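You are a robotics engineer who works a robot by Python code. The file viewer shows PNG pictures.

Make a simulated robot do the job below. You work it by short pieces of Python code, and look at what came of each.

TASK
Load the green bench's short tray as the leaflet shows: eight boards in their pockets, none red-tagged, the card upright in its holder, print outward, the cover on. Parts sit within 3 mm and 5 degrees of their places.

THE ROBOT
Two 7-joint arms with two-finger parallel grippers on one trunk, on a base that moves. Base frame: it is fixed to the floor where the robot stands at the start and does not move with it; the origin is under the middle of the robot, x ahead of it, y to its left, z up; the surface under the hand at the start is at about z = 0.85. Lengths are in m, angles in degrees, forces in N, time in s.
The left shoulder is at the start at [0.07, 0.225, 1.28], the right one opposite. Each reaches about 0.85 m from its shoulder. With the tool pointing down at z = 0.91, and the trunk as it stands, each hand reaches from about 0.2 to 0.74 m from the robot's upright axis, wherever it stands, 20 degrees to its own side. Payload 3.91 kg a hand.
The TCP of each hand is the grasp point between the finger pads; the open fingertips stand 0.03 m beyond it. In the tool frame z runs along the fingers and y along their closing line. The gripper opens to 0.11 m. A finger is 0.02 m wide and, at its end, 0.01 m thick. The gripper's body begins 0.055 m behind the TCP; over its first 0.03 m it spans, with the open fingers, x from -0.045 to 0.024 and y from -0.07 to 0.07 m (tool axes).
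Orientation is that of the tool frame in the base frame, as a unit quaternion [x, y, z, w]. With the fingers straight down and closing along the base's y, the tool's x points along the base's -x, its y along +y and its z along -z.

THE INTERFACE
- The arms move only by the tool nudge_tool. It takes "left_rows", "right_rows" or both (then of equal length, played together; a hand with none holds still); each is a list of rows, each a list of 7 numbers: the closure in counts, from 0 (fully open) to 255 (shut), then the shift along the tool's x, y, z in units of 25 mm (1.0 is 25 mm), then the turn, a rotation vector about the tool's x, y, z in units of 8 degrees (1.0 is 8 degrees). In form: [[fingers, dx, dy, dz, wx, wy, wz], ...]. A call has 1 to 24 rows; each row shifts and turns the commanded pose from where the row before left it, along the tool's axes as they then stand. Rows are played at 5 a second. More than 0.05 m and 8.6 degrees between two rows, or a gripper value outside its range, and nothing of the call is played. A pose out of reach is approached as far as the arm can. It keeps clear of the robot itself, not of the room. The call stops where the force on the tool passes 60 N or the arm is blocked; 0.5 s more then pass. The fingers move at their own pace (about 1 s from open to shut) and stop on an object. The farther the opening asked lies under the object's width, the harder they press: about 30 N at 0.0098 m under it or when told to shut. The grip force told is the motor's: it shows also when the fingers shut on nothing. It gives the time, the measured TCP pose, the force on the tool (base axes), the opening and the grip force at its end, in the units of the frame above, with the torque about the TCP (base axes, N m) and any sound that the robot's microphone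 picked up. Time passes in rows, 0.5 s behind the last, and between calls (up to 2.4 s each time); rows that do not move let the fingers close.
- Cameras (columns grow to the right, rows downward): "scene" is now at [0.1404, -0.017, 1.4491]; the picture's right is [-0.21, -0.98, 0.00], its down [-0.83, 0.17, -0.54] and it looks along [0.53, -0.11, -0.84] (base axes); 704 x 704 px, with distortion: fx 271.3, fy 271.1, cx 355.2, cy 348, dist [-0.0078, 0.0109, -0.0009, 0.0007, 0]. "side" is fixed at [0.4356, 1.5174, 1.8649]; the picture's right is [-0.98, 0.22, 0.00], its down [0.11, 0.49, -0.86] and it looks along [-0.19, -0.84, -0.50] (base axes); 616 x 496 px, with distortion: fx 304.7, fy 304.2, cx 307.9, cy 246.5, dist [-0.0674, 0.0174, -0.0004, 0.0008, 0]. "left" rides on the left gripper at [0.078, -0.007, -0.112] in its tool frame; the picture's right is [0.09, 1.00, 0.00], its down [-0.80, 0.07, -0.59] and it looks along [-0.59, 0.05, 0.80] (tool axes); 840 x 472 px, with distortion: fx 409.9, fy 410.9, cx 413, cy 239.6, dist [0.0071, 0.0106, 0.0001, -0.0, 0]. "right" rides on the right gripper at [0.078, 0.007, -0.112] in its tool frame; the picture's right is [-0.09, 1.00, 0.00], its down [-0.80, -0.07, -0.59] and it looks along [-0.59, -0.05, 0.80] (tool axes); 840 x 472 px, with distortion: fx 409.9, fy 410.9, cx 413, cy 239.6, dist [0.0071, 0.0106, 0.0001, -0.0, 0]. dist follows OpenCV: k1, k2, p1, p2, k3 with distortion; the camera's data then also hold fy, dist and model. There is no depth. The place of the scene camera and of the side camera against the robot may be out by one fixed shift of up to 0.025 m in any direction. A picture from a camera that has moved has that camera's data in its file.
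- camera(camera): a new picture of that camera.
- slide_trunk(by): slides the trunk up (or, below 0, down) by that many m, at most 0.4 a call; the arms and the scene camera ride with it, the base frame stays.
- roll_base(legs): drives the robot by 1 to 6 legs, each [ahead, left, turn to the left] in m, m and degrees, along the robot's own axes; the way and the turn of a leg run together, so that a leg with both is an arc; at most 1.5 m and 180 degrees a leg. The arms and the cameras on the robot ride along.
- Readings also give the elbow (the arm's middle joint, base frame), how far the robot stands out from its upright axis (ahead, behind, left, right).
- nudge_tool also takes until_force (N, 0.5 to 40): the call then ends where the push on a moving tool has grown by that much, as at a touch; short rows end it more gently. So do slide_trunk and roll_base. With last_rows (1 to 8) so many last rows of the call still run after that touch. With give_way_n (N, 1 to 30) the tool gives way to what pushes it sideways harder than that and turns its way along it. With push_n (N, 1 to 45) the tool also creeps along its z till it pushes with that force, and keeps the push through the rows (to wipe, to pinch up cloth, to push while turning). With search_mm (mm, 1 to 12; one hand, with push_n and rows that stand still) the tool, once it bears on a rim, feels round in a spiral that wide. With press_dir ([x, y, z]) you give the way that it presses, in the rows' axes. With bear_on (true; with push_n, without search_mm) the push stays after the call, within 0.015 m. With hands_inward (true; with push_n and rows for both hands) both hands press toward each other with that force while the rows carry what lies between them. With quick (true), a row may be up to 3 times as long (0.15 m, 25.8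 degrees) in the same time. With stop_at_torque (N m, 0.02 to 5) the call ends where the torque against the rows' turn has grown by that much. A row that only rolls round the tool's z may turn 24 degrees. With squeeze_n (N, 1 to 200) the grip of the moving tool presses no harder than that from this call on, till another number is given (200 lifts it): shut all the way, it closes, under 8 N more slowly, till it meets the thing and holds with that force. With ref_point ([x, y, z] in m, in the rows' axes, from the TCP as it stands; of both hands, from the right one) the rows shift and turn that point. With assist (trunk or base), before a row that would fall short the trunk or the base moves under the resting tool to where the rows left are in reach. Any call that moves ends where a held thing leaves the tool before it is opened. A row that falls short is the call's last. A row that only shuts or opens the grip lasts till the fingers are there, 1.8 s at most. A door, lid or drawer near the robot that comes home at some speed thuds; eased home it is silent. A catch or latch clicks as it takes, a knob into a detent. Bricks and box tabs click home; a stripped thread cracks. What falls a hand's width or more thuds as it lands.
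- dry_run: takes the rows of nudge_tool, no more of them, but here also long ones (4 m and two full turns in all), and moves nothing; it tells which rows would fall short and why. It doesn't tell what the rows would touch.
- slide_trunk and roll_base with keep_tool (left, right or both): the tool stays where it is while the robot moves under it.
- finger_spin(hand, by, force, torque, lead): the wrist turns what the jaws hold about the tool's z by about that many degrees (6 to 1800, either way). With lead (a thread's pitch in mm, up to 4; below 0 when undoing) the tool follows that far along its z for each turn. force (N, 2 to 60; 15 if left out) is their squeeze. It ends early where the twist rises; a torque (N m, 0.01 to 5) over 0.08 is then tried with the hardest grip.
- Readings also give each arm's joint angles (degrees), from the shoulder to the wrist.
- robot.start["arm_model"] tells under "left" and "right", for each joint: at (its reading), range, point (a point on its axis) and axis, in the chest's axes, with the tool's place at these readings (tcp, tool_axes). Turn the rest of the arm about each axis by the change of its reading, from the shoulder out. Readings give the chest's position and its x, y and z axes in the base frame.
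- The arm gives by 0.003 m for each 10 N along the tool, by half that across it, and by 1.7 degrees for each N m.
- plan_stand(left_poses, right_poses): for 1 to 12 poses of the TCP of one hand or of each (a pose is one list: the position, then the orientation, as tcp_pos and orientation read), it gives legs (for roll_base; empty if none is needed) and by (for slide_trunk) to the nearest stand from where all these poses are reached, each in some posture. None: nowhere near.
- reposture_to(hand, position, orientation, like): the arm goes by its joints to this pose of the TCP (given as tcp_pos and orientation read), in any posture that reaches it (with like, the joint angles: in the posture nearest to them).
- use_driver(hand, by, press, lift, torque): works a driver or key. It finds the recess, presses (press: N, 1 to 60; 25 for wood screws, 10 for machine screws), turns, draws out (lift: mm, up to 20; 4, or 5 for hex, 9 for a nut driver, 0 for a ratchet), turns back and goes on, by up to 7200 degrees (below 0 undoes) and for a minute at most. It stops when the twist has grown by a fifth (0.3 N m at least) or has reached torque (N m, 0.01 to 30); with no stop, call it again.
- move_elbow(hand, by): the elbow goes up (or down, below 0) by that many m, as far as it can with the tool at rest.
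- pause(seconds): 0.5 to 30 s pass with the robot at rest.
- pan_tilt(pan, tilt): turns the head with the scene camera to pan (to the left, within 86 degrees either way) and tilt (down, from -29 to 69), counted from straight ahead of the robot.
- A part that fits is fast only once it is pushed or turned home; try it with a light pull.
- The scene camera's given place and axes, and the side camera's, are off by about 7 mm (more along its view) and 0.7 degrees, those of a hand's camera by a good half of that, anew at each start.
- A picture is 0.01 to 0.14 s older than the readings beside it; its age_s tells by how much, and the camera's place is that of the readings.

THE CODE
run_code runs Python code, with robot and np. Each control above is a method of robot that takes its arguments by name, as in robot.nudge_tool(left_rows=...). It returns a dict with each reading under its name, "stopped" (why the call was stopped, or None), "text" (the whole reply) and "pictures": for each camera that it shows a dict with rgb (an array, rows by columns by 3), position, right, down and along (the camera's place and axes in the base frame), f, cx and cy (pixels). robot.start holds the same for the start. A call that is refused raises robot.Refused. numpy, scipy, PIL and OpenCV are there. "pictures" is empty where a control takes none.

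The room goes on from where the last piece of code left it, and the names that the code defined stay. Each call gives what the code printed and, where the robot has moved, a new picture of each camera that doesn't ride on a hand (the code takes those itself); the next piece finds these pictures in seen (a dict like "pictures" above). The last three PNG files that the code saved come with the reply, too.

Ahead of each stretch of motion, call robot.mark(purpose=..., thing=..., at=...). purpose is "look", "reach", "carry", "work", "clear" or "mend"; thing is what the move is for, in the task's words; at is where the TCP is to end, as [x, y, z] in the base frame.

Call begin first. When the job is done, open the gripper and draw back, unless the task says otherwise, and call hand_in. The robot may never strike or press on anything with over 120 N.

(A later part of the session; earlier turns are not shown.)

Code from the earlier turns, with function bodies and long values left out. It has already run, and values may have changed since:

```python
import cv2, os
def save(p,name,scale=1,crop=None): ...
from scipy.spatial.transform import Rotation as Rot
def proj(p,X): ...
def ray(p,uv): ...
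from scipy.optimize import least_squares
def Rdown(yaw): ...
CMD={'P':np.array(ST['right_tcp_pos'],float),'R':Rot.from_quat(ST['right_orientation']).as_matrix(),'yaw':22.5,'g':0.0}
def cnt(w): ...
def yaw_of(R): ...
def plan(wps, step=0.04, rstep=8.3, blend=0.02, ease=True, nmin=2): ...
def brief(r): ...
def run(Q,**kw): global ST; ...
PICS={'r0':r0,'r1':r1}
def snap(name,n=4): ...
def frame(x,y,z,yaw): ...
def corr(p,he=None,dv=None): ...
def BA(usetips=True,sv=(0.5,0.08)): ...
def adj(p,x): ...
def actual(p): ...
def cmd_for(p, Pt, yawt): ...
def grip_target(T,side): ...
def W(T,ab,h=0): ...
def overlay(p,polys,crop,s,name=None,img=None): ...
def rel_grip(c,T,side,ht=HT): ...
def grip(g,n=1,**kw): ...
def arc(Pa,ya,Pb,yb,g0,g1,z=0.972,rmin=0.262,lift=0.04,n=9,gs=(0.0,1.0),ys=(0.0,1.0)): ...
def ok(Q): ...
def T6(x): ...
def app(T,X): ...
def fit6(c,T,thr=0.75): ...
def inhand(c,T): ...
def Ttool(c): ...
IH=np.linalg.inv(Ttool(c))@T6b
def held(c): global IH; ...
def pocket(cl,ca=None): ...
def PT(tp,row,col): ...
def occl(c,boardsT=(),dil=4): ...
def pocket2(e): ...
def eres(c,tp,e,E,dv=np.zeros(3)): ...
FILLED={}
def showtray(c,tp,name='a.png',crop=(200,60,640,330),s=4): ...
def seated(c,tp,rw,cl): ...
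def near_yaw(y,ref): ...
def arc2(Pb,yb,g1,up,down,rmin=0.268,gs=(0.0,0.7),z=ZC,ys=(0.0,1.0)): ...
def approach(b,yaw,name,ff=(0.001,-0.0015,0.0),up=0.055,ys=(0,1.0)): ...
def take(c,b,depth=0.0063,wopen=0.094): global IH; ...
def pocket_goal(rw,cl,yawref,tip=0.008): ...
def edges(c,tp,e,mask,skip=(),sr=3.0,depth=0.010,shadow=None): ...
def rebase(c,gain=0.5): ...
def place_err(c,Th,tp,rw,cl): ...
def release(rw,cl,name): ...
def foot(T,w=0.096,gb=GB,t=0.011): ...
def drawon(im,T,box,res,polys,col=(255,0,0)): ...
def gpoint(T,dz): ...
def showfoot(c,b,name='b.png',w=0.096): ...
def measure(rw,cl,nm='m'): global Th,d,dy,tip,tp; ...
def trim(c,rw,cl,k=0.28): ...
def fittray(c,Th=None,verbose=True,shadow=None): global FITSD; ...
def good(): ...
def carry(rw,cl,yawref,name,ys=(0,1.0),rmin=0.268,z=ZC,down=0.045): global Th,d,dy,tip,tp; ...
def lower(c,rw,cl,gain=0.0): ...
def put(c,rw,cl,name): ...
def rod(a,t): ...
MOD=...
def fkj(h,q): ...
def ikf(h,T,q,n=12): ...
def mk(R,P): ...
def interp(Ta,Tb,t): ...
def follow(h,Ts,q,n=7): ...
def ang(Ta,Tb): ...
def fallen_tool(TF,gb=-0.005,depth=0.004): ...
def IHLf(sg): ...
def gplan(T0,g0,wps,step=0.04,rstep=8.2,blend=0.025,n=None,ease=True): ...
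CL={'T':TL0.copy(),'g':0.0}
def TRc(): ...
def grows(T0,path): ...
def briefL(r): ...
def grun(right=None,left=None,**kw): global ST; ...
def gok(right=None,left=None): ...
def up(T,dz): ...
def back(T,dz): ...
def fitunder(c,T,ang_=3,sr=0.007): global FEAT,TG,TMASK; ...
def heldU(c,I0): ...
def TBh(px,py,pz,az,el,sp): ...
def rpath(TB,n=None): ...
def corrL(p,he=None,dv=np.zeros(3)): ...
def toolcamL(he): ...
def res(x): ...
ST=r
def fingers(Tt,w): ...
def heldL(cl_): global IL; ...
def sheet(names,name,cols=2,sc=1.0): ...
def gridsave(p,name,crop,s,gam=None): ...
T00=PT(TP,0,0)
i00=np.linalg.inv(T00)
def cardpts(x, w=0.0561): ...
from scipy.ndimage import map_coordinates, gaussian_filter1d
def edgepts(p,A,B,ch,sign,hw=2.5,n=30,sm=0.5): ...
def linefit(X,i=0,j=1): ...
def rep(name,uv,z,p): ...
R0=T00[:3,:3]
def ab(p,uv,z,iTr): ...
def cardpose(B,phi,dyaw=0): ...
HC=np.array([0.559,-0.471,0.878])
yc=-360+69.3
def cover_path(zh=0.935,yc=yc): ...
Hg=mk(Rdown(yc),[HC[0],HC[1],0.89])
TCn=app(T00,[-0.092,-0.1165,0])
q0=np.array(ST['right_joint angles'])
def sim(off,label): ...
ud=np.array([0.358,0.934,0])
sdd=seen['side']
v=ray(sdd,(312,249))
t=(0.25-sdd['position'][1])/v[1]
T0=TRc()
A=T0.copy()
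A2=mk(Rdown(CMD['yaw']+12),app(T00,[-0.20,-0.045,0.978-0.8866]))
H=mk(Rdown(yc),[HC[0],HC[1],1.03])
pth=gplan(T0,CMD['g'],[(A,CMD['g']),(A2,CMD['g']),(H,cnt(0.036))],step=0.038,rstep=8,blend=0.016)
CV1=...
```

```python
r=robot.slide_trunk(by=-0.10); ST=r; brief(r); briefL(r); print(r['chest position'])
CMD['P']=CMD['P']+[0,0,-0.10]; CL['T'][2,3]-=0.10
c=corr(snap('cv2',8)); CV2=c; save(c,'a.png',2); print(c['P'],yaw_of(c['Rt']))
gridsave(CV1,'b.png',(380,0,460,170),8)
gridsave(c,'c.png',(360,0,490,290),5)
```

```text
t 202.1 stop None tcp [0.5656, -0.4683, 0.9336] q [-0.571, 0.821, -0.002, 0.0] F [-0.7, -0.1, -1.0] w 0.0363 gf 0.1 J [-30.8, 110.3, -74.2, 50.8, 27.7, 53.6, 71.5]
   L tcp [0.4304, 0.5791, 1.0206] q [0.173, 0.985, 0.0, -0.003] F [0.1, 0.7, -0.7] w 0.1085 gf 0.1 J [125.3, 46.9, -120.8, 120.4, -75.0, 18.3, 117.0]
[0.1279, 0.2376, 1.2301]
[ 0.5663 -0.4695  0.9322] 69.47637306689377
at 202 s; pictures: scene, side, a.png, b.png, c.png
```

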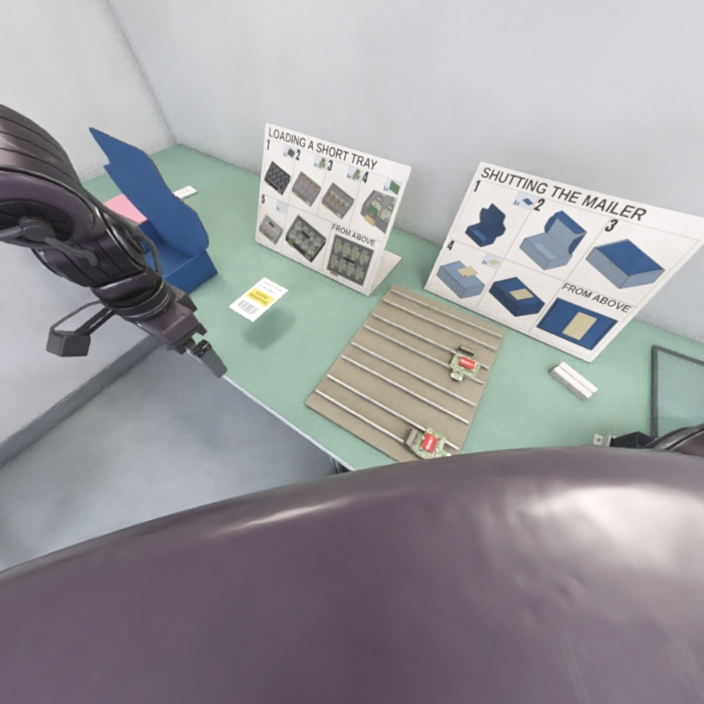

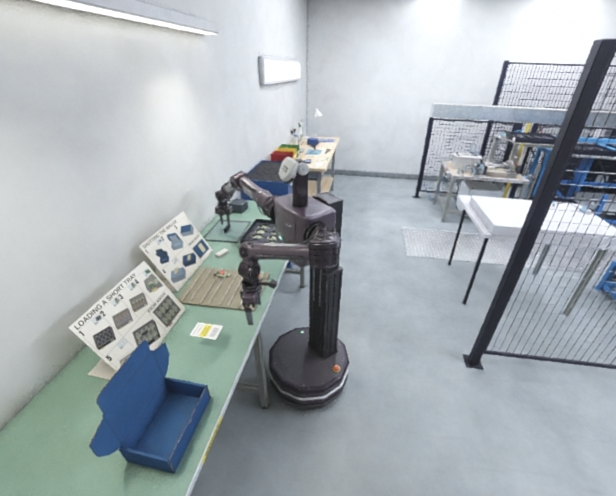

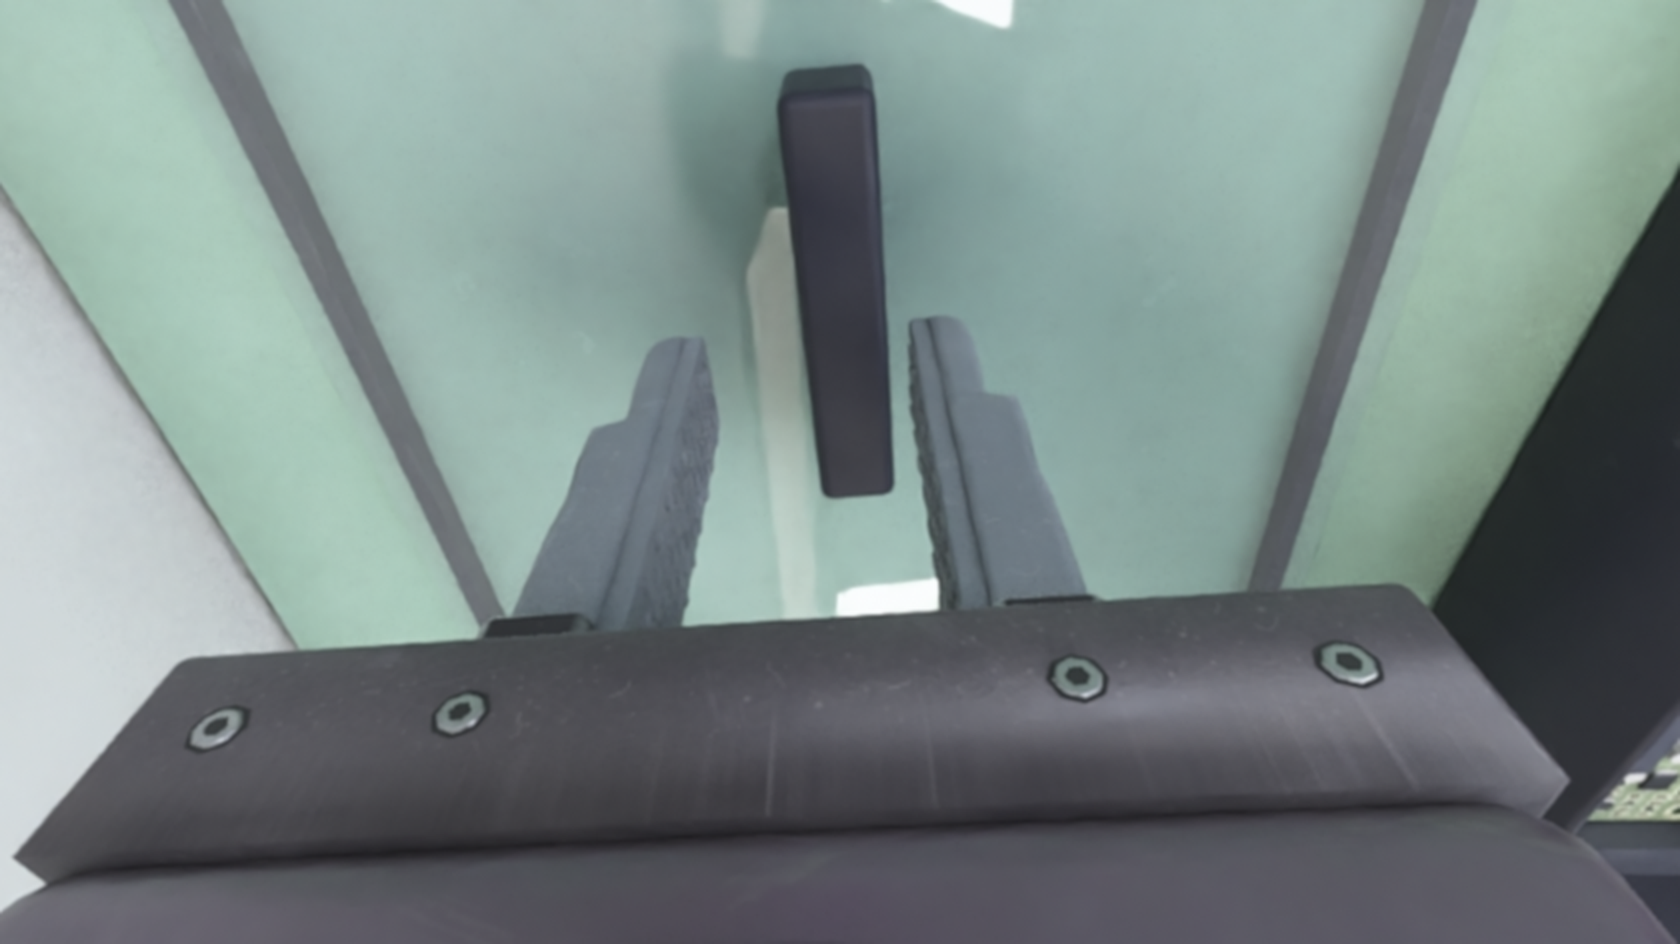

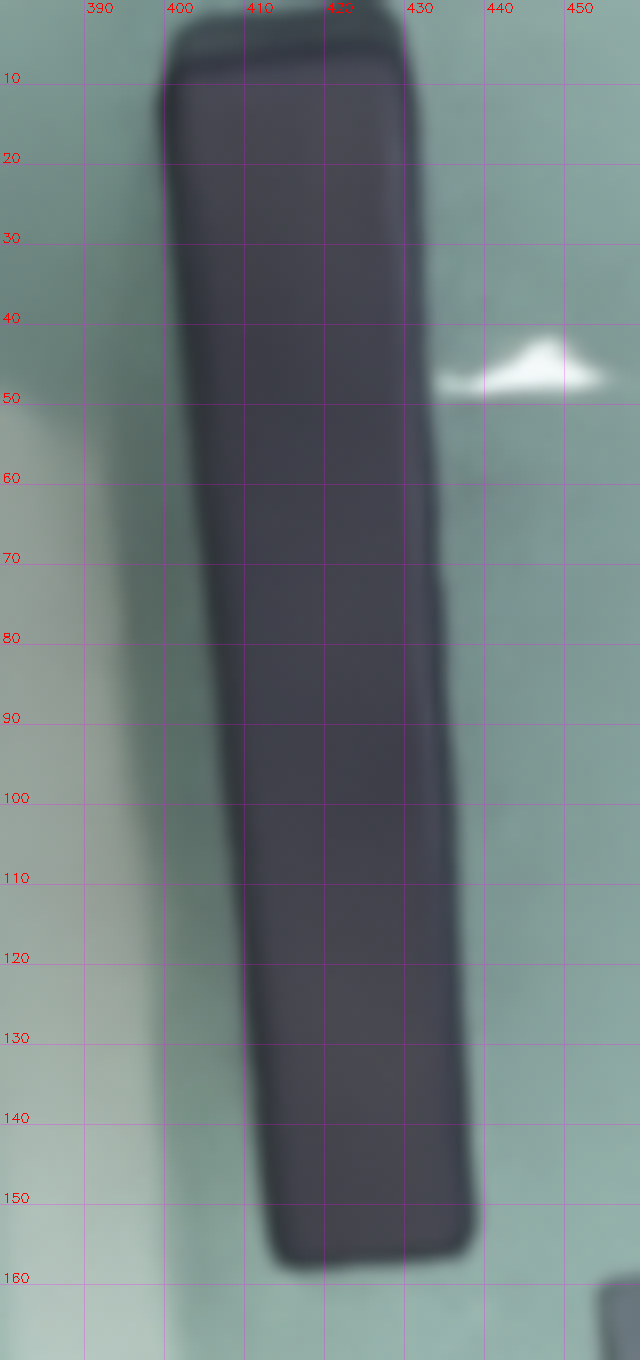

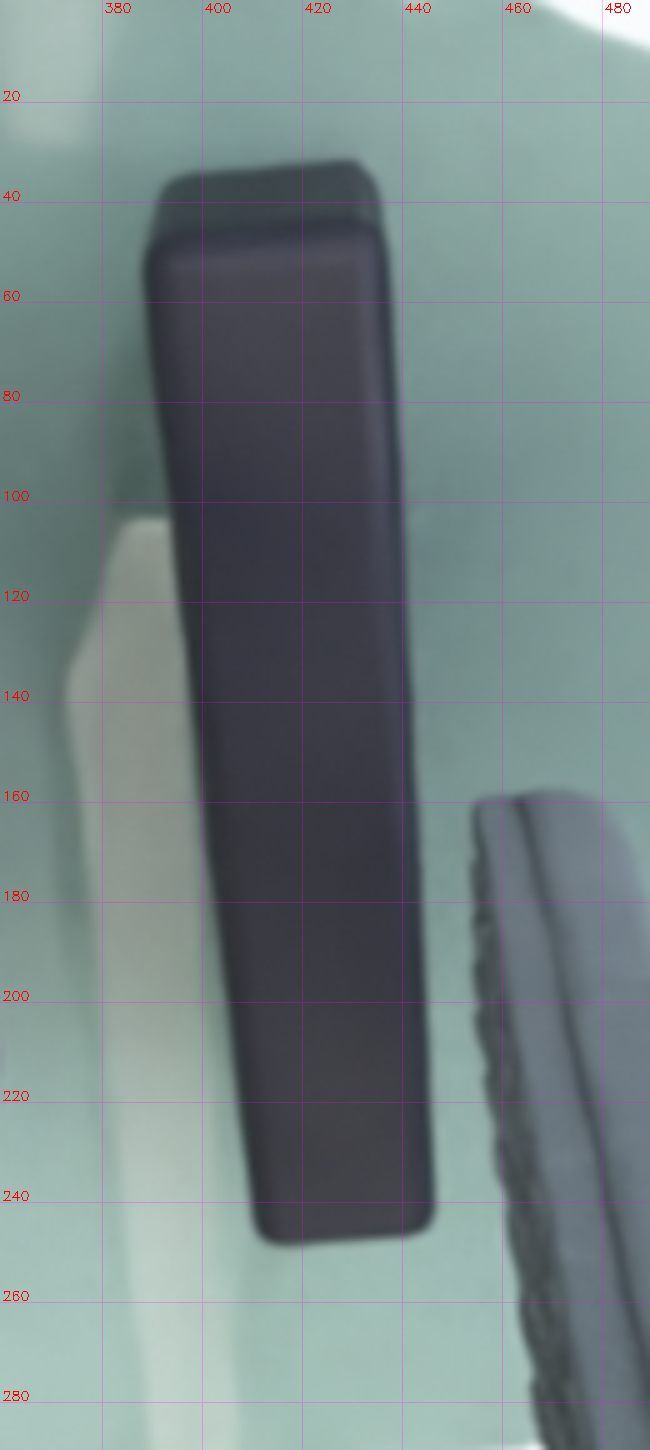

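```python
def cvsegs(m):  # cover frame in mm: z=0 lip top; returns name -> (A,B)
    La,Lb,t,h,hl,hw,z0,z1=m
    return {'bo':([La,-Lb,0],[La,Lb,0]),'bi':([La-t,-Lb,-h],[La-t,Lb,-h]),'fo':([-La,-Lb,0],[-La,Lb,0]),'fi':([-La+t,-Lb,-h],[-La+t,Lb,-h]),
     'lo':([-La,Lb,0],[La,Lb,0]),'li':([-La,Lb-t,-h],[La,Lb-t,-h]),
     'hb':([hw,-hl,z1-2],[hw,hl,z1-2]),'hf':([-hw,-hl,z1-2],[-hw,hl,z1-2]),'he':([-hw,hl-0.5,z1-0.7],[hw,hl-0.5,z1-0.7]),'hn':([-hw,-hl,z0+0.5],[hw,-hl,z0+0.5]),'ht':([-hw,-hl+0.6,z1-0.6],[hw,-hl+0.6,z1-0.6])}
def lres(p,T,seg,uv):
    A,B=app(T,np.array(seg)/1e3); n=np.cross(A-p['position'],B-p['position']); n/=np.linalg.norm(n); return ray(p,uv)@n*410
G3=(0.3,0.5,0.2)
def E(p,A,B,sg,hw=3,n=20): return edgepts(p,np.array(A)/2,np.array(B)/2,G3,sg,hw=hw,n=n,sm=0.7)
# direction top->bottom: normal points to image left; sign=+1 means brighter to the left
O1={'bo':E(CV1,(414,8),(566,460),1),'bi':E(CV1,(440,8),(574,425),-1),'fi':E(CV1,(1225,8),(1146,472),1),'fo':E(CV1,(1252,8),(1161,480),-1),
    'li':np.r_[E(CV1,(830,505),(915,498),-1,n=8),E(CV1,(1060,488),(1135,483),-1,n=8),E(CV1,(712,512),(770,508),-1,n=6)],'lo':np.r_[E(CV1,(830,521),(918,515),1,n=8),E(CV1,(1065,506),(1145,500),1,n=8),E(CV1,(710,530),(770,526),1,n=6)],
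    'hb':E(CV1,(800,40),(825,296),1),'hf':E(CV1,(863,36),(878,292),-1),'he':E(CV1,(838,316),(866,314),1,n=6),'hn':E(CV1,(816,4),(846,2),-1,hw=1.5,n=6)}
O2={'bo':E(CV2,(170,8),(474,616),1),'bi':E(CV2,(222,8),(498,600),-1),'fi':E(CV2,(1421,8),(1250,578),1),'fo':E(CV2,(1474,8),(1284,578),-1),
    'hb':E(CV2,(779,120),(819,470),1),'hf':E(CV2,(875,110),(893,470),-1),'he':E(CV2,(836,497),(880,494),1,n=8),'hn':E(CV2,(800,68),(852,64),-1,n=8)}
def fitcv(x):
    T=frame(x[0]/1e3,x[1]/1e3,x[2]/1e3,x[3]); S=cvsegs(x[4:12]); out=[]
    for p,O,dv in ((corr(PICS['cv1'],dv=x[12:18]),O1,0),(CV2,O2,0)):
        for k,uv in O.items(): out.append(lres(p,T,S[k],uv)/0.3)
    out.append(x[12:15]/1.0); out.append(x[15:18]/0.2); out.append([(x[2]-x[7]-847)/1.5,(x[10]-3)/1,(x[6]-4)/2,(x[7]-7)/3])
    return np.concatenate(out)
s=least_squares(fitcv,np.r_[559,-471,854,-20.5,125,154,4,7,45,8,3,25,np.zeros(6)],loss='soft_l1'); XV=s.x
print(dict(zip('x y z yaw La Lb t h hl hw z0 z1'.split(),XV[:12].round(2).tolist())),XV[12:].round(2),np.sqrt(np.mean(s.fun**2))*0.3)
print(np.sqrt(np.diag(np.linalg.inv(s.jac.T@s.jac))).round(2))
T=frame(XV[0]/1e3,XV[1]/1e3,XV[2]/1e3,XV[3]); S=cvsegs(XV[4:12])
for p,O in ((corr(PICS['cv1'],dv=XV[12:18]),O1),(CV2,O2)): print({k:round(float(lres(p,T,S[k],uv).mean()),2) for k,uv in O.items()})
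print('in tool',(np.linalg.inv(Ttool(CV2))@T).round(4))
```

```text
{'x': 560.77, 'y': -466.78, 'z': 855.47, 'yaw': -20.54, 'La': 124.96, 'Lb': 154.17, 't': 5.22, 'h': 7.5, 'hl': 45.12, 'hw': 8.97, 'z0': 1.32, 'z1': 26.66} [ 0.61 -0.47  0.83  0.06  0.03 -0.16] 0.18326489761596781
[0.31 0.71 1.57 0.03 1.07 1.36 0.19 0.3  0.44 0.09 2.53 0.76 0.14 0.27 0.84 0.07 0.04 0.04]
{'bo': -0.01, 'bi': 0.04, 'fi': 0.0, 'fo': -0.02, 'li': -0.01, 'lo': 0.02, 'hb': -0.04, 'hf': 0.03, 'he': 0.19, 'hn': -0.25}
{'bo': 0.18, 'bi': 0.14, 'fi': 0.19, 'fo': 0.15, 'hb': -0.23, 'hf': -0.25, 'he': -0.12, 'hn': 0.08}
in tool [[ 0.0003 -1.      0.004  -0.0009]
 [-1.     -0.0003 -0.0062  0.0066]
 [ 0.0062 -0.004  -1.      0.0767]
 [ 0.      0.      0.      1.    ]]
at 202 s; pictures: none, as the robot has not moved
```

```python
TCV=T.copy(); MC=XV[4:12].copy()
rebase(c,0.5); G=np.array([XV[0]/1e3,XV[1]/1e3,0.8940]); yg=near_yaw(XV[3]+90,CMD['yaw'])
robot.mark(purpose='reach',thing='cover',at=[float(x) for x in G])
Q=plan([(G+[0,0,0.024],yg,CMD['g']),(G,yg,CMD['g'])],step=0.009,blend=0.004)
if ok(Q):
    r=run(Q,until_force=4); c=corr(snap('cv3',6)); CV3=c; save(c,'a.png',2); print(c['P'],yaw_of(c['Rt']))
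def autoedges(p,T,S,keys,mask=None,hw=4,n=24,img=None):
    O={}
    for k in keys:
        A,B=np.array(S[k],float)/1e3; f=np.linspace(0.06,0.94,n*3)[:,None]; X=app(T,A+(B-A)*f); uv=proj(p,X); d=np.gradient(uv,axis=0); d/=np.linalg.norm(d,axis=1,keepdims=True)
        out=[]
        im=p['rgb'].astype(float)@np.array(G3); ss=np.arange(-hw-2,hw+2.001,0.1)
        for P,t,Xi in zip(uv,d,X):
            if not(6<P[0]<834 and 6<P[1]<466) or (mask is not None and mask[int(P[1]),int(P[0])]): continue
            nn=np.array([-t[1],t[0]]); o=proj(p,Xi+T[:3,:3]@np.array(SIDE[k])*1e-3)-P
            if o@nn<0: nn=-nn
            pr=np.mean([map_coordinates(im,[(P[1]+t[1]*j+nn[1]*ss),(P[0]+t[0]*j+nn[0]*ss)],order=1,mode='nearest') for j in (-2,-1,0,1,2)],0)
            g=gaussian_filter1d(pr,7,order=1); g[np.abs(ss)>hw]=-1e9; i=np.argmax(g)
            if g[i]>0.25 and abs(ss[i])<hw-0.05: out.append(P+nn*ss[i])
        if len(out)>=3: O[k]=np.array(out)
    return O
SIDE={'bo':(1,0,0),'bi':(-1,0,0),'fo':(-1,0,0),'fi':(1,0,0),'lo':(0,1,0),'li':(0,-1,0),'hb':(1,0,0),'hf':(-1,0,0),'he':(0,1,0),'hn':(0,-1,0)}
def handmask(p,w,pad=5):
    m=np.zeros((472,840),np.uint8); Tt=Ttool(p)
    for sg in (-1,1):
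        X=[[x,sg*(w/2+y),z] for x in (-0.011,0.011) for y,z in ((-0.0005,0.032),(0.012,0.032),(0.019,0.014),(0.022,-0.05),(-0.0005,-0.05))]
        cv2.fillConvexPoly(m,cv2.convexHull(proj(p,app(Tt,X)).round().astype(np.int32)),1)
    cv2.fillPoly(m,[np.array([(0,472),(5,425),(88,329),(704,290),(788,388),(780,405),(840,472)])],1)
    return cv2.dilate(m,np.ones((2*pad+1,2*pad+1),np.uint8))
def fitcover(p,T,keys=('bo','bi','fo','fi','hb','hf','he','hn'),w=None,hws=(5,2.5),prior=None):
    S=cvsegs(MC); m=handmask(p,p['w'] if w is None else w)
    for hw in hws:
        O=autoedges(p,T,S,keys,m,hw); T0=T.copy()
        s=least_squares(lambda x:np.r_[np.concatenate([lres(p,T0@T6(x),S[k],uv)/0.3 for k,uv in O.items()]),x[:3]/0.01,x[3:]/0.02],np.zeros(6),loss='soft_l1',x_scale=[1e-3]*3+[1e-2]*3); T=T0@T6(s.x)
    print({k:(len(uv),round(float(lres(p,T,S[k],uv).mean()),2)) for k,uv in O.items()}); return T,O
T,O=fitcover(c,TCV); IC=np.linalg.inv(Ttool(c))@T; print(IC.round(4))
```

```text
6 rows: every row is in reach
t 204.2 stop None tcp [0.5599, -0.4654, 0.8925] q [-0.57, 0.822, 0.0, -0.001] F [-0.3, -0.4, 0.3] w 0.0363 gf 0.0 J [-37.0, 106.5, -66.9, 49.7, 23.8, 51.2, 68.6]
    ["right joints allow a turn about the tool's z of: [180.0, -260.0]"]
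[ 0.561  -0.4662  0.8925] 69.48928771970945
{'bo': (32, 0.07), 'bi': (38, -0.08), 'fo': (30, -0.07), 'fi': (32, 0.1), 'hb': (72, 0.09), 'hf': (72, -0.08), 'hn': (72, -0.05)}
[[-0.0011 -1.      0.0024  0.    ]
 [-1.      0.0011 -0.0009  0.001 ]
 [ 0.0009 -0.0024 -1.      0.037 ]
 [ 0.      0.      0.      1.    ]]
at 204 s; pictures: scene, side, a.png
```

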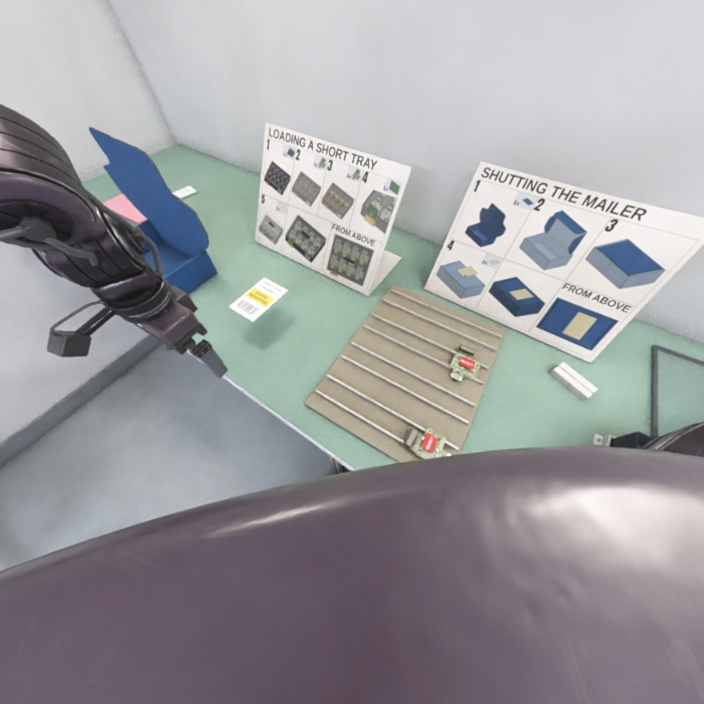

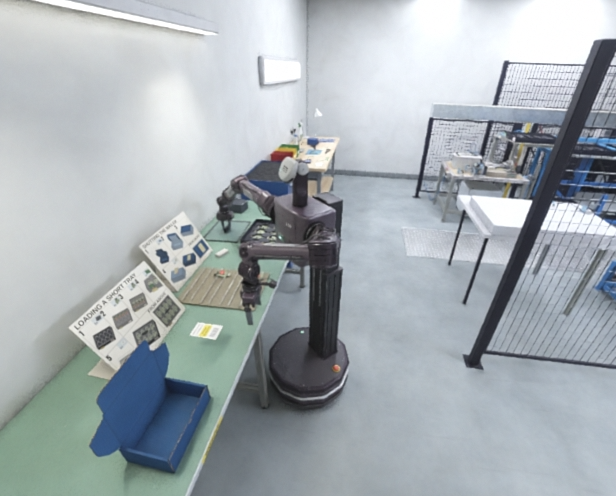

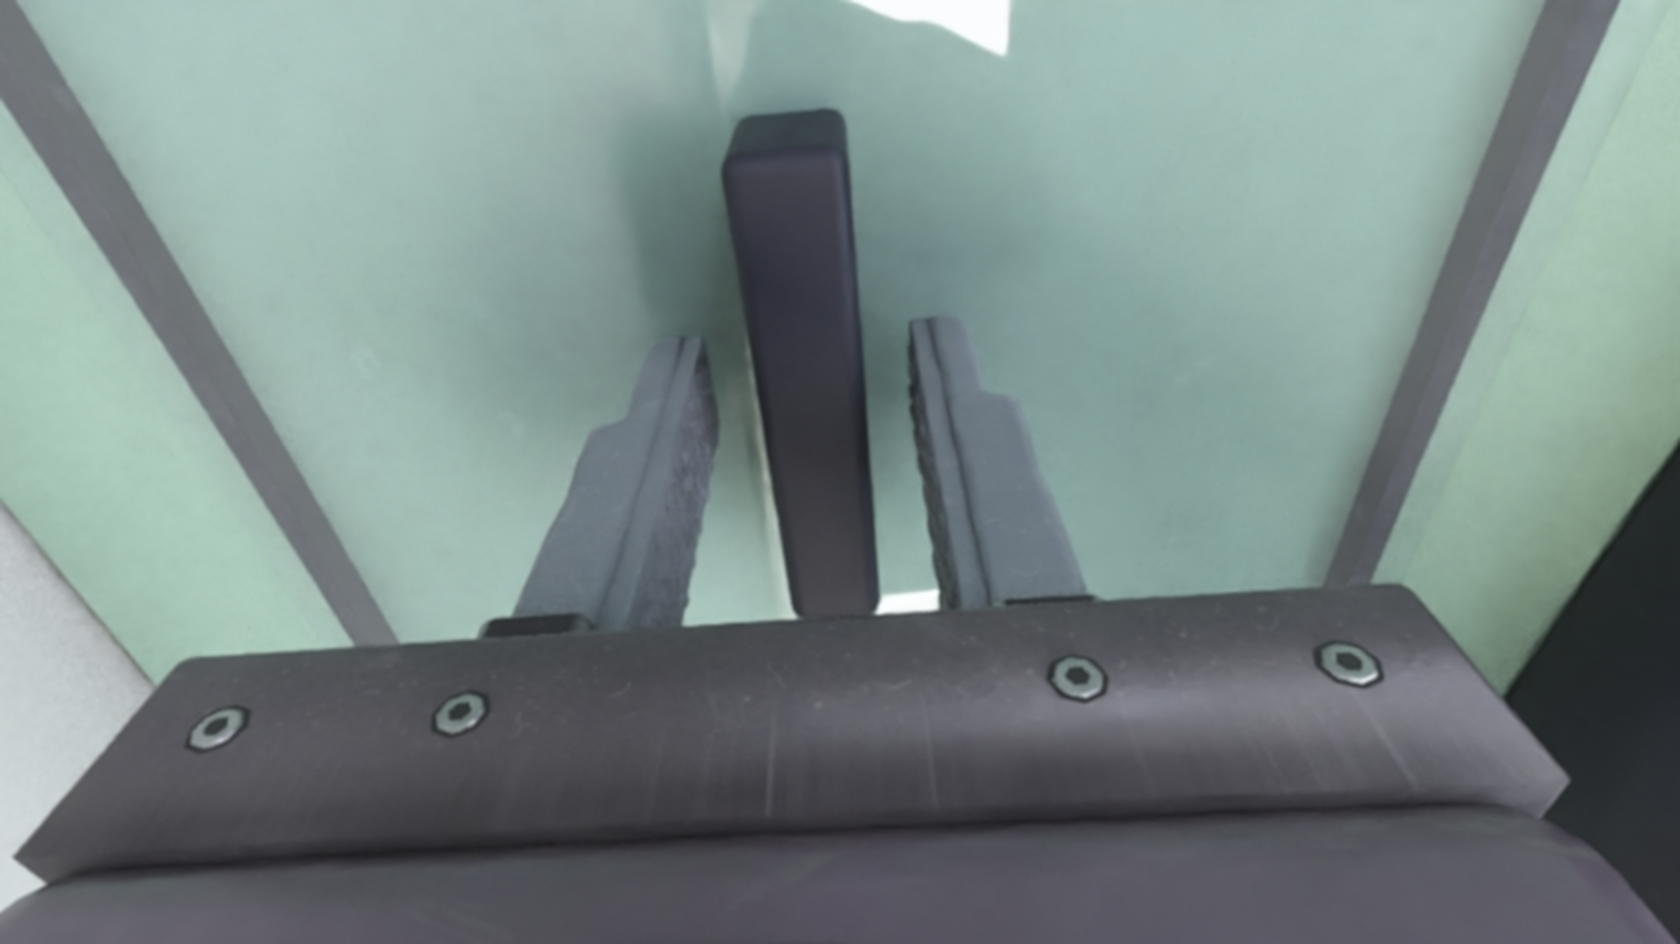

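```python
r=grip(255,squeeze_n=35); c=corr(snap('cv4',6)); CV4=c
T,O=fitcover(c,T); IC=np.linalg.inv(Ttool(c))@T; print(IC.round(4))
def walls(aF,aB,bL,bR,z): return np.array([[aB,bL,z],[aB,bR,z],[aF,bR,z],[aF,bL,z]])/1e3
FS=dict(FILLED)
ims=[]; TPS={}
for n in ('re_10','ca_13','ca_03','ca_01'):
    p=corr(PICS[n]); 
    if n.startswith('ca'):
        FILLED.clear(); 
        for k in {'ca_13':[(0,0),(0,1),(0,2),(0,3)],'ca_03':[(0,0),(0,1),(0,2)],'ca_01':[(0,0)]}[n]: FILLED[k]=FS[k]
        Tb=Ttool(p)@IH; tpn=fittray(p,Tb)
    else: tpn=fittray(p)
    FILLED.clear(); FILLED.update(FS); TPS[n]=tpn; Tt=PT(tpn,0,0)
    big=np.clip(255*(p['rgb'].astype(float)/200)**0.6,0,255).astype(np.uint8)
    ims.append(overlay(p,[(app(Tt,walls(-217.5,33.5,38.5,-271,0)),(255,0,0)),(app(Tt,walls(-217.5,33.5,38.5,-271,29)),(255,255,0)),(app(Tt,walls(-221.4,37.4,42.4,-275,29)),(0,255,255))],(0,0,840,400),2,None,big))
save(np.vstack(ims[:2]),'a.png'); save(np.vstack(ims[2:]),'b.png')
```

```text
t 205.2 stop None tcp [0.5604, -0.4649, 0.8932] q [-0.57, 0.822, 0.0, -0.002] F [-0.9, -0.2, 0.0] w 0.0177 gf 30.4 J [-37.0, 106.4, -66.9, 49.7, 23.8, 51.2, 68.5]
    ["right joints allow a turn about the tool's z of: [180.0, -260.0]"]
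{'bo': (31, 0.1), 'bi': (37, -0.11), 'fo': (30, -0.09), 'fi': (32, 0.11), 'hb': (29, 0.17), 'hf': (16, -0.22), 'hn': (72, -0.11)}
[[-0.001  -1.      0.0023 -0.0004]
 [-1.      0.001   0.0012 -0.0002]
 [-0.0012 -0.0023 -1.      0.0365]
 [ 0.      0.      0.      1.    ]]
tray [ 422.11 -216.05  885.46  -22.7 ] n 100 rms px 0.38 sd [0.05 0.04 0.06 0.02]
code18:10: RuntimeWarning: invalid value encountered in cast
  cv2.polylines(im,[(uv*16).round().astype(np.int32)],True,col,1,cv2.LINE_AA,4)
tray [ 423.11 -216.68  885.6   -22.93] n 47 rms px 0.14 sd [0.15 0.13 0.08 0.05]
tray [ 421.68 -217.17  884.16  -22.79] n 91 rms px 0.44 sd [0.09 0.16 0.05 0.03]
tray [ 423.11 -213.95  886.5   -22.81] n 139 rms px 0.3 sd [0.04 0.04 0.05 0.02]
at 205 s; pictures: scene, side, a.png, b.png
```

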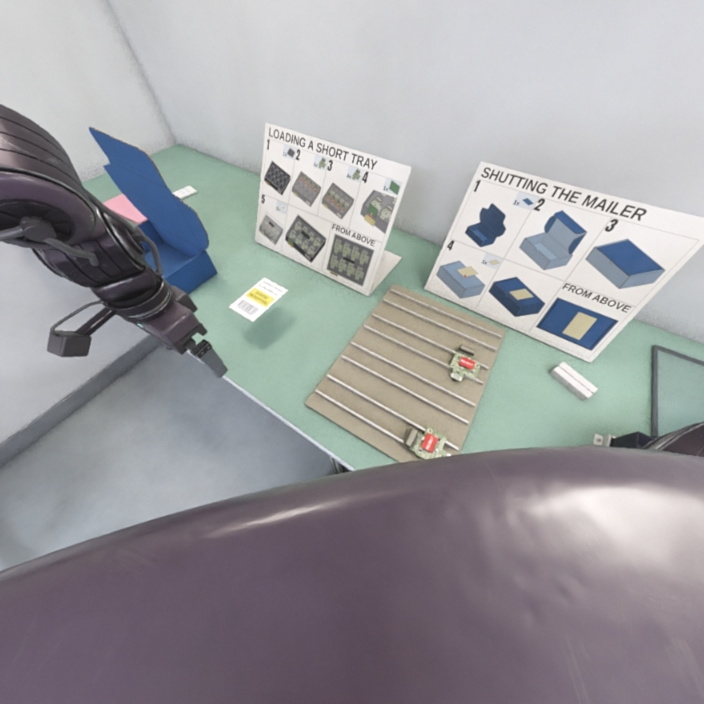

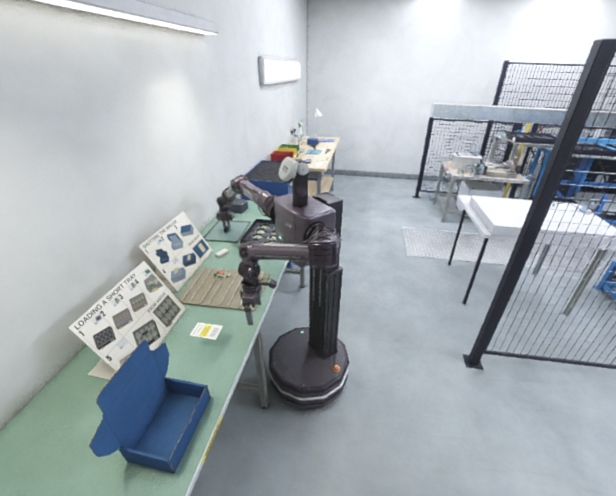

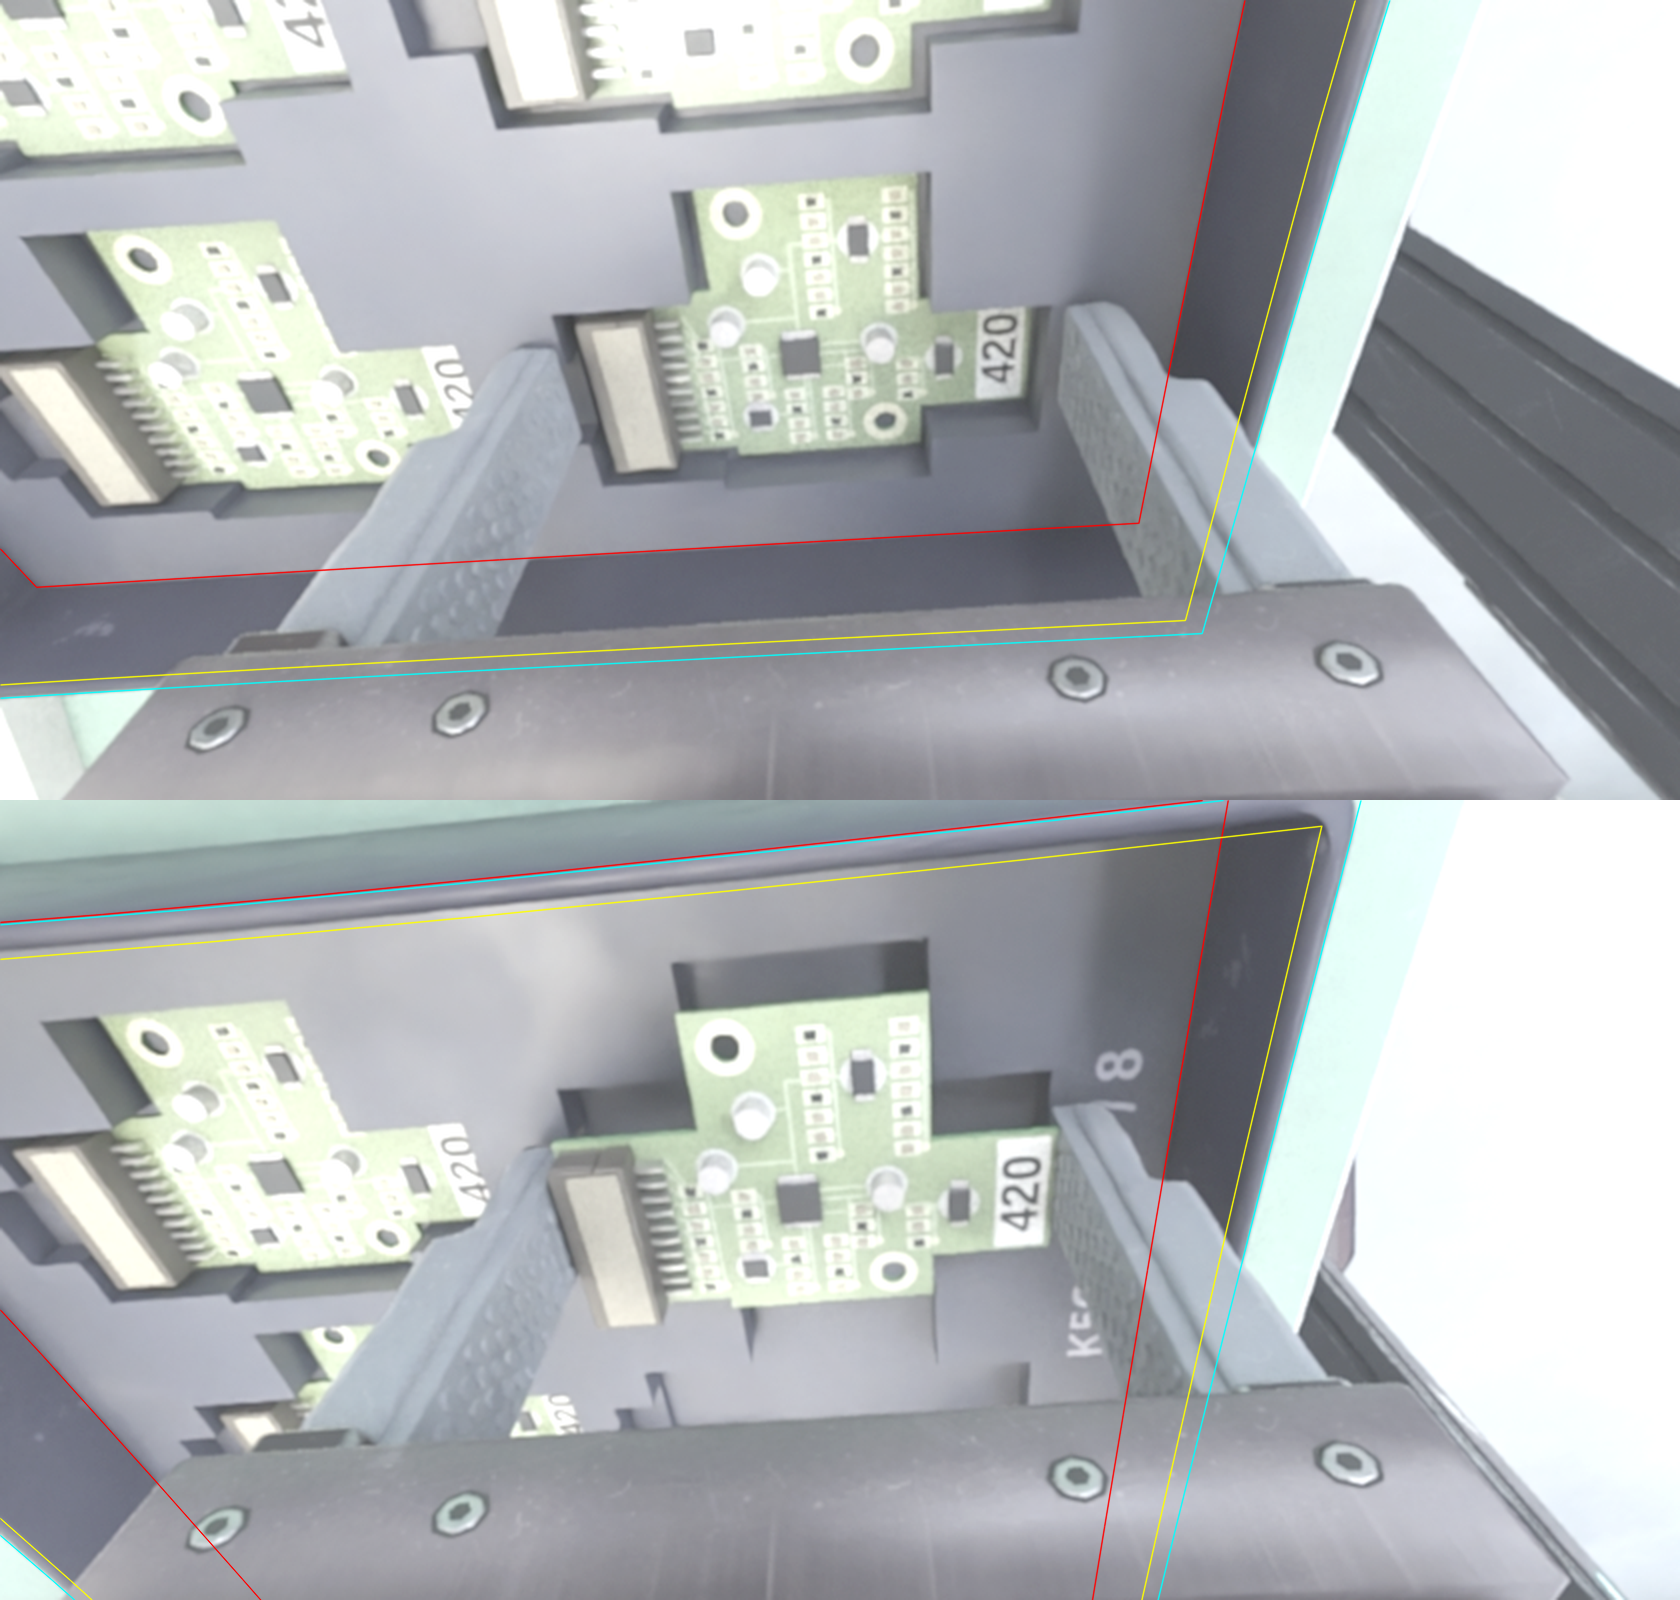

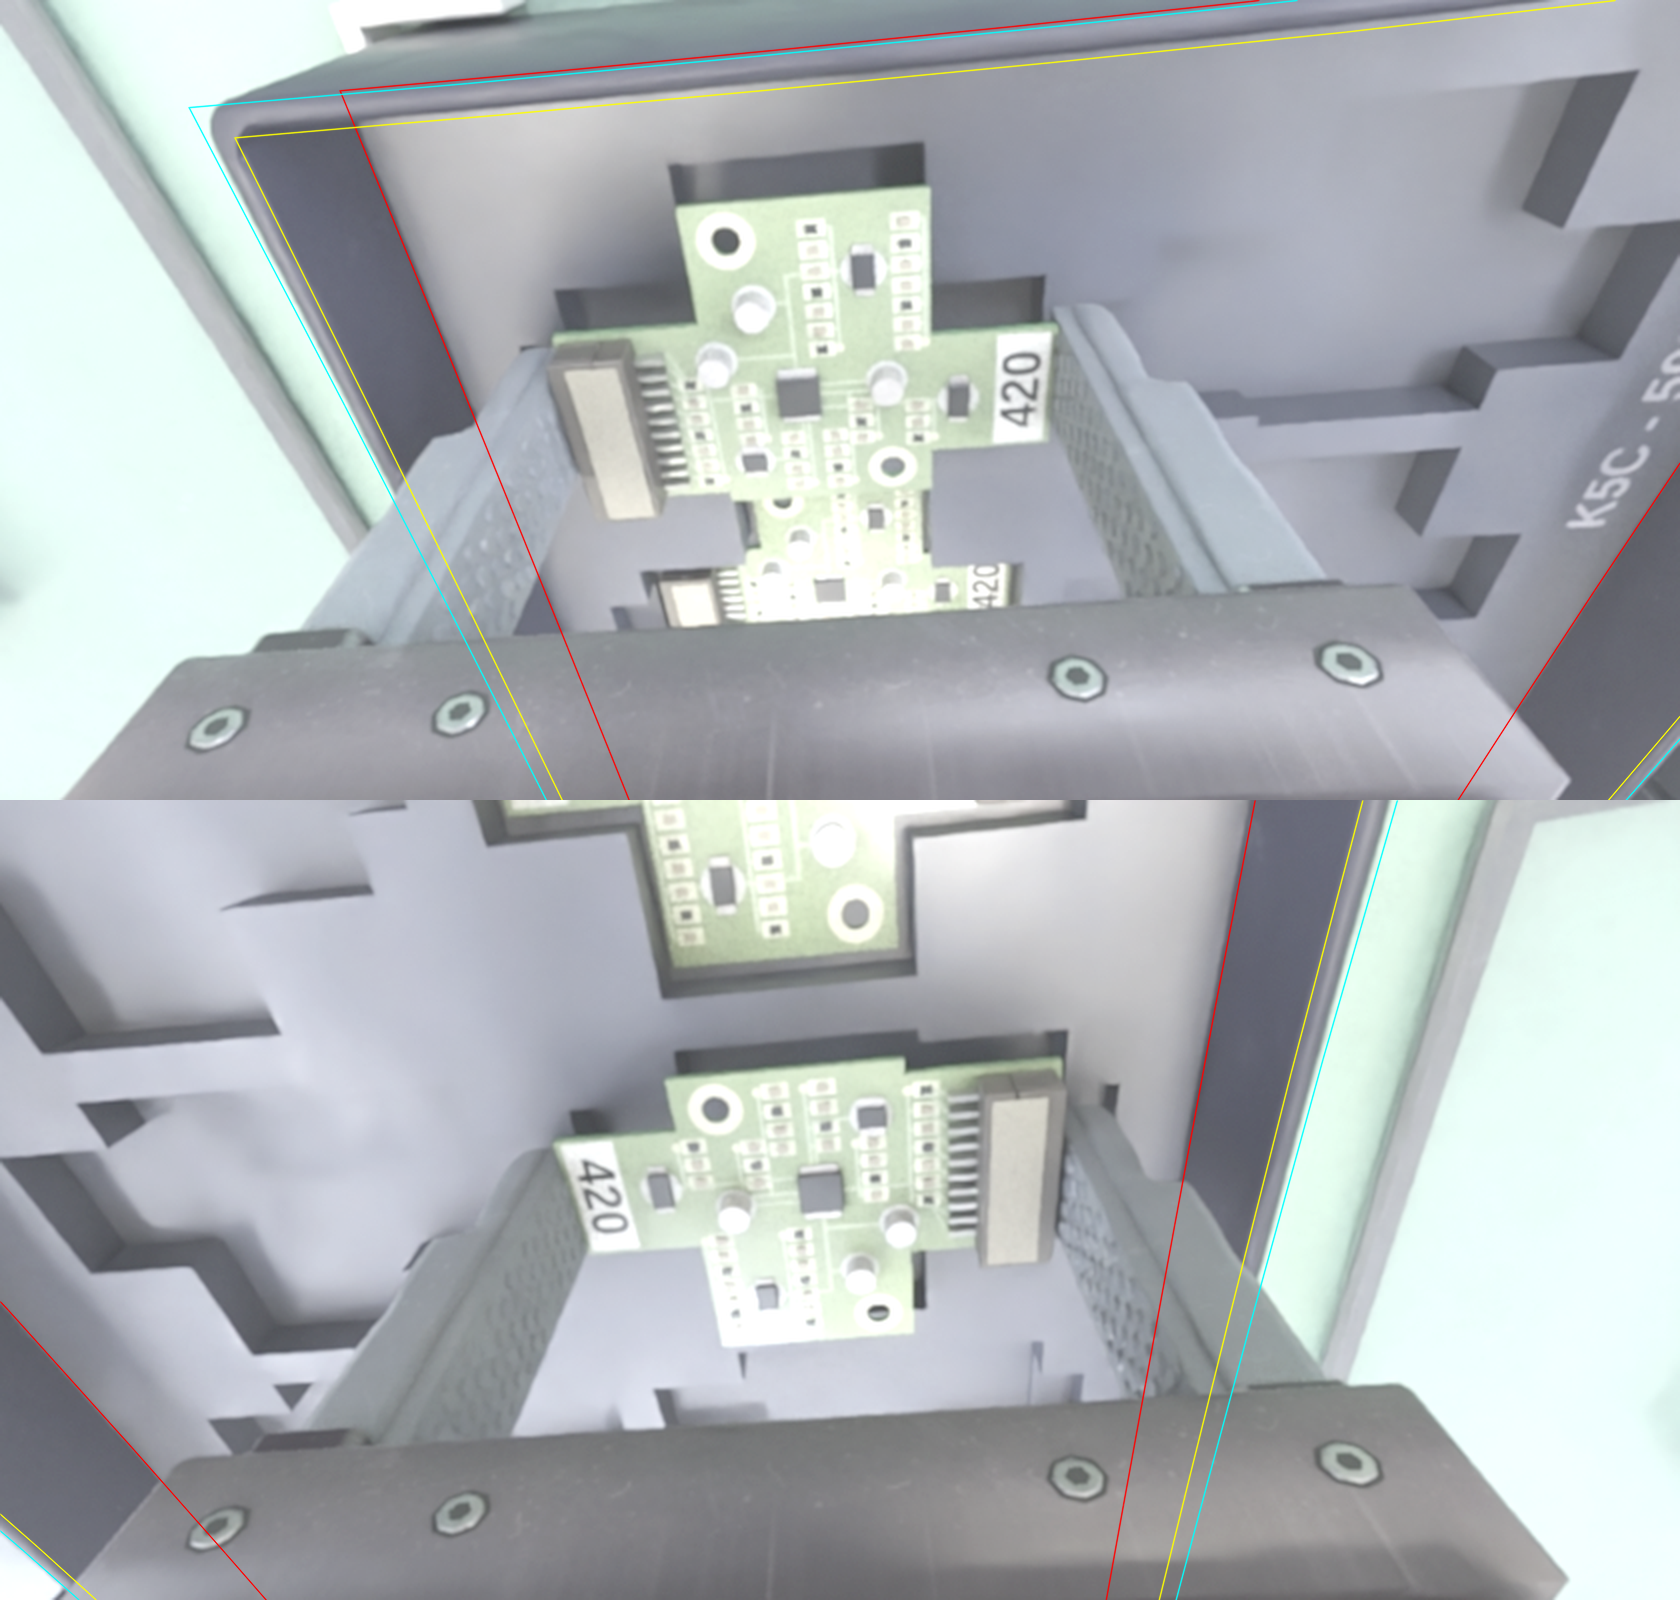

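```python
rebase(c,0.3)
CEN=np.array([-0.0921,-0.1167,0.029])
Tgoal=T00@frame(*CEN,0); Tt=Tgoal@np.linalg.inv(IC); yg=near_yaw(yaw_of(Tt[:3,:3]),CMD['yaw'])
Hh=Tt[:3,3]+[0,0,0.0075+0.012]; print(Hh,yg)
P0=CMD['P'].copy(); y0=CMD['yaw']
w=[(P0+[0,0,0.06],y0,255),(P0+(Hh-P0)*[0.09,0.09,0]+[0,0,0.09],y0,255),(np.r_[(P0+(Hh-P0)*0.85)[:2],0.983],yg,255),(Hh,yg,255)]
Q=plan(w,step=0.026,blend=0.02); Q=np.r_[[np.r_[P0+[0,0,0.004],y0,255]],Q[:-1],[(Q[-2]*0.35+Q[-1]*0.65)],Q[-1:]]
L=app(i00,Q[:,:3]); print(np.c_[L[:,0]-0.129-0.0373,L[:,1],Q[:,2]-0.044-0.9156,Q[:,3]].round(3))
if ok(Q):
    robot.mark(purpose='carry',thing='cover',at=[float(x) for x in Tt[:3,3]])
    r=run(Q); c=corr(snap('cv5',8)); CV5=c; save(c,'a.png',2); print(c['P'],yaw_of(c['Rt']),r['right_moment'])
```

```text
[ 0.292  -0.2873  0.9716] -292.8448560142175
[[   0.057   -0.178   -0.064 -290.572]
 [   0.057   -0.178   -0.053 -290.572]
 [   0.057   -0.178   -0.028 -290.572]
 [   0.052   -0.177   -0.004 -290.572]
 [   0.035   -0.174    0.015 -290.581]
 [   0.012   -0.169    0.022 -290.731]
 [  -0.013   -0.165    0.022 -290.962]
 [  -0.037   -0.16     0.022 -291.195]
 [  -0.062   -0.155    0.023 -291.429]
 [  -0.086   -0.15     0.023 -291.662]
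 [  -0.111   -0.146    0.023 -291.895]
 [  -0.136   -0.141    0.023 -292.128]
 [  -0.16    -0.136    0.023 -292.361]
 [  -0.185   -0.131    0.023 -292.594]
 [  -0.209   -0.127    0.023 -292.798]
 [  -0.233   -0.122    0.018 -292.845]
 [  -0.25    -0.119    0.014 -292.845]
 [  -0.256   -0.118    0.013 -292.845]
 [  -0.259   -0.117    0.012 -292.845]]
19 rows: every row is in reach
t 209.4 stop None tcp [0.291, -0.2888, 0.9745] q [-0.552, 0.834, 0.002, 0.001] F [0.4, 0.2, -2.5] w 0.0177 gf 29.6 J [-27.7, 136.6, -113.0, 121.2, 45.6, 20.8, 42.9]
    ["right joints allow a turn about the tool's z of: [140.0, -220.0]"]
[ 0.2927 -0.2894  0.972 ] 66.9114582085217 [-0.02, -0.01, -0.02]
at 209 s; pictures: scene, side, a.png
```

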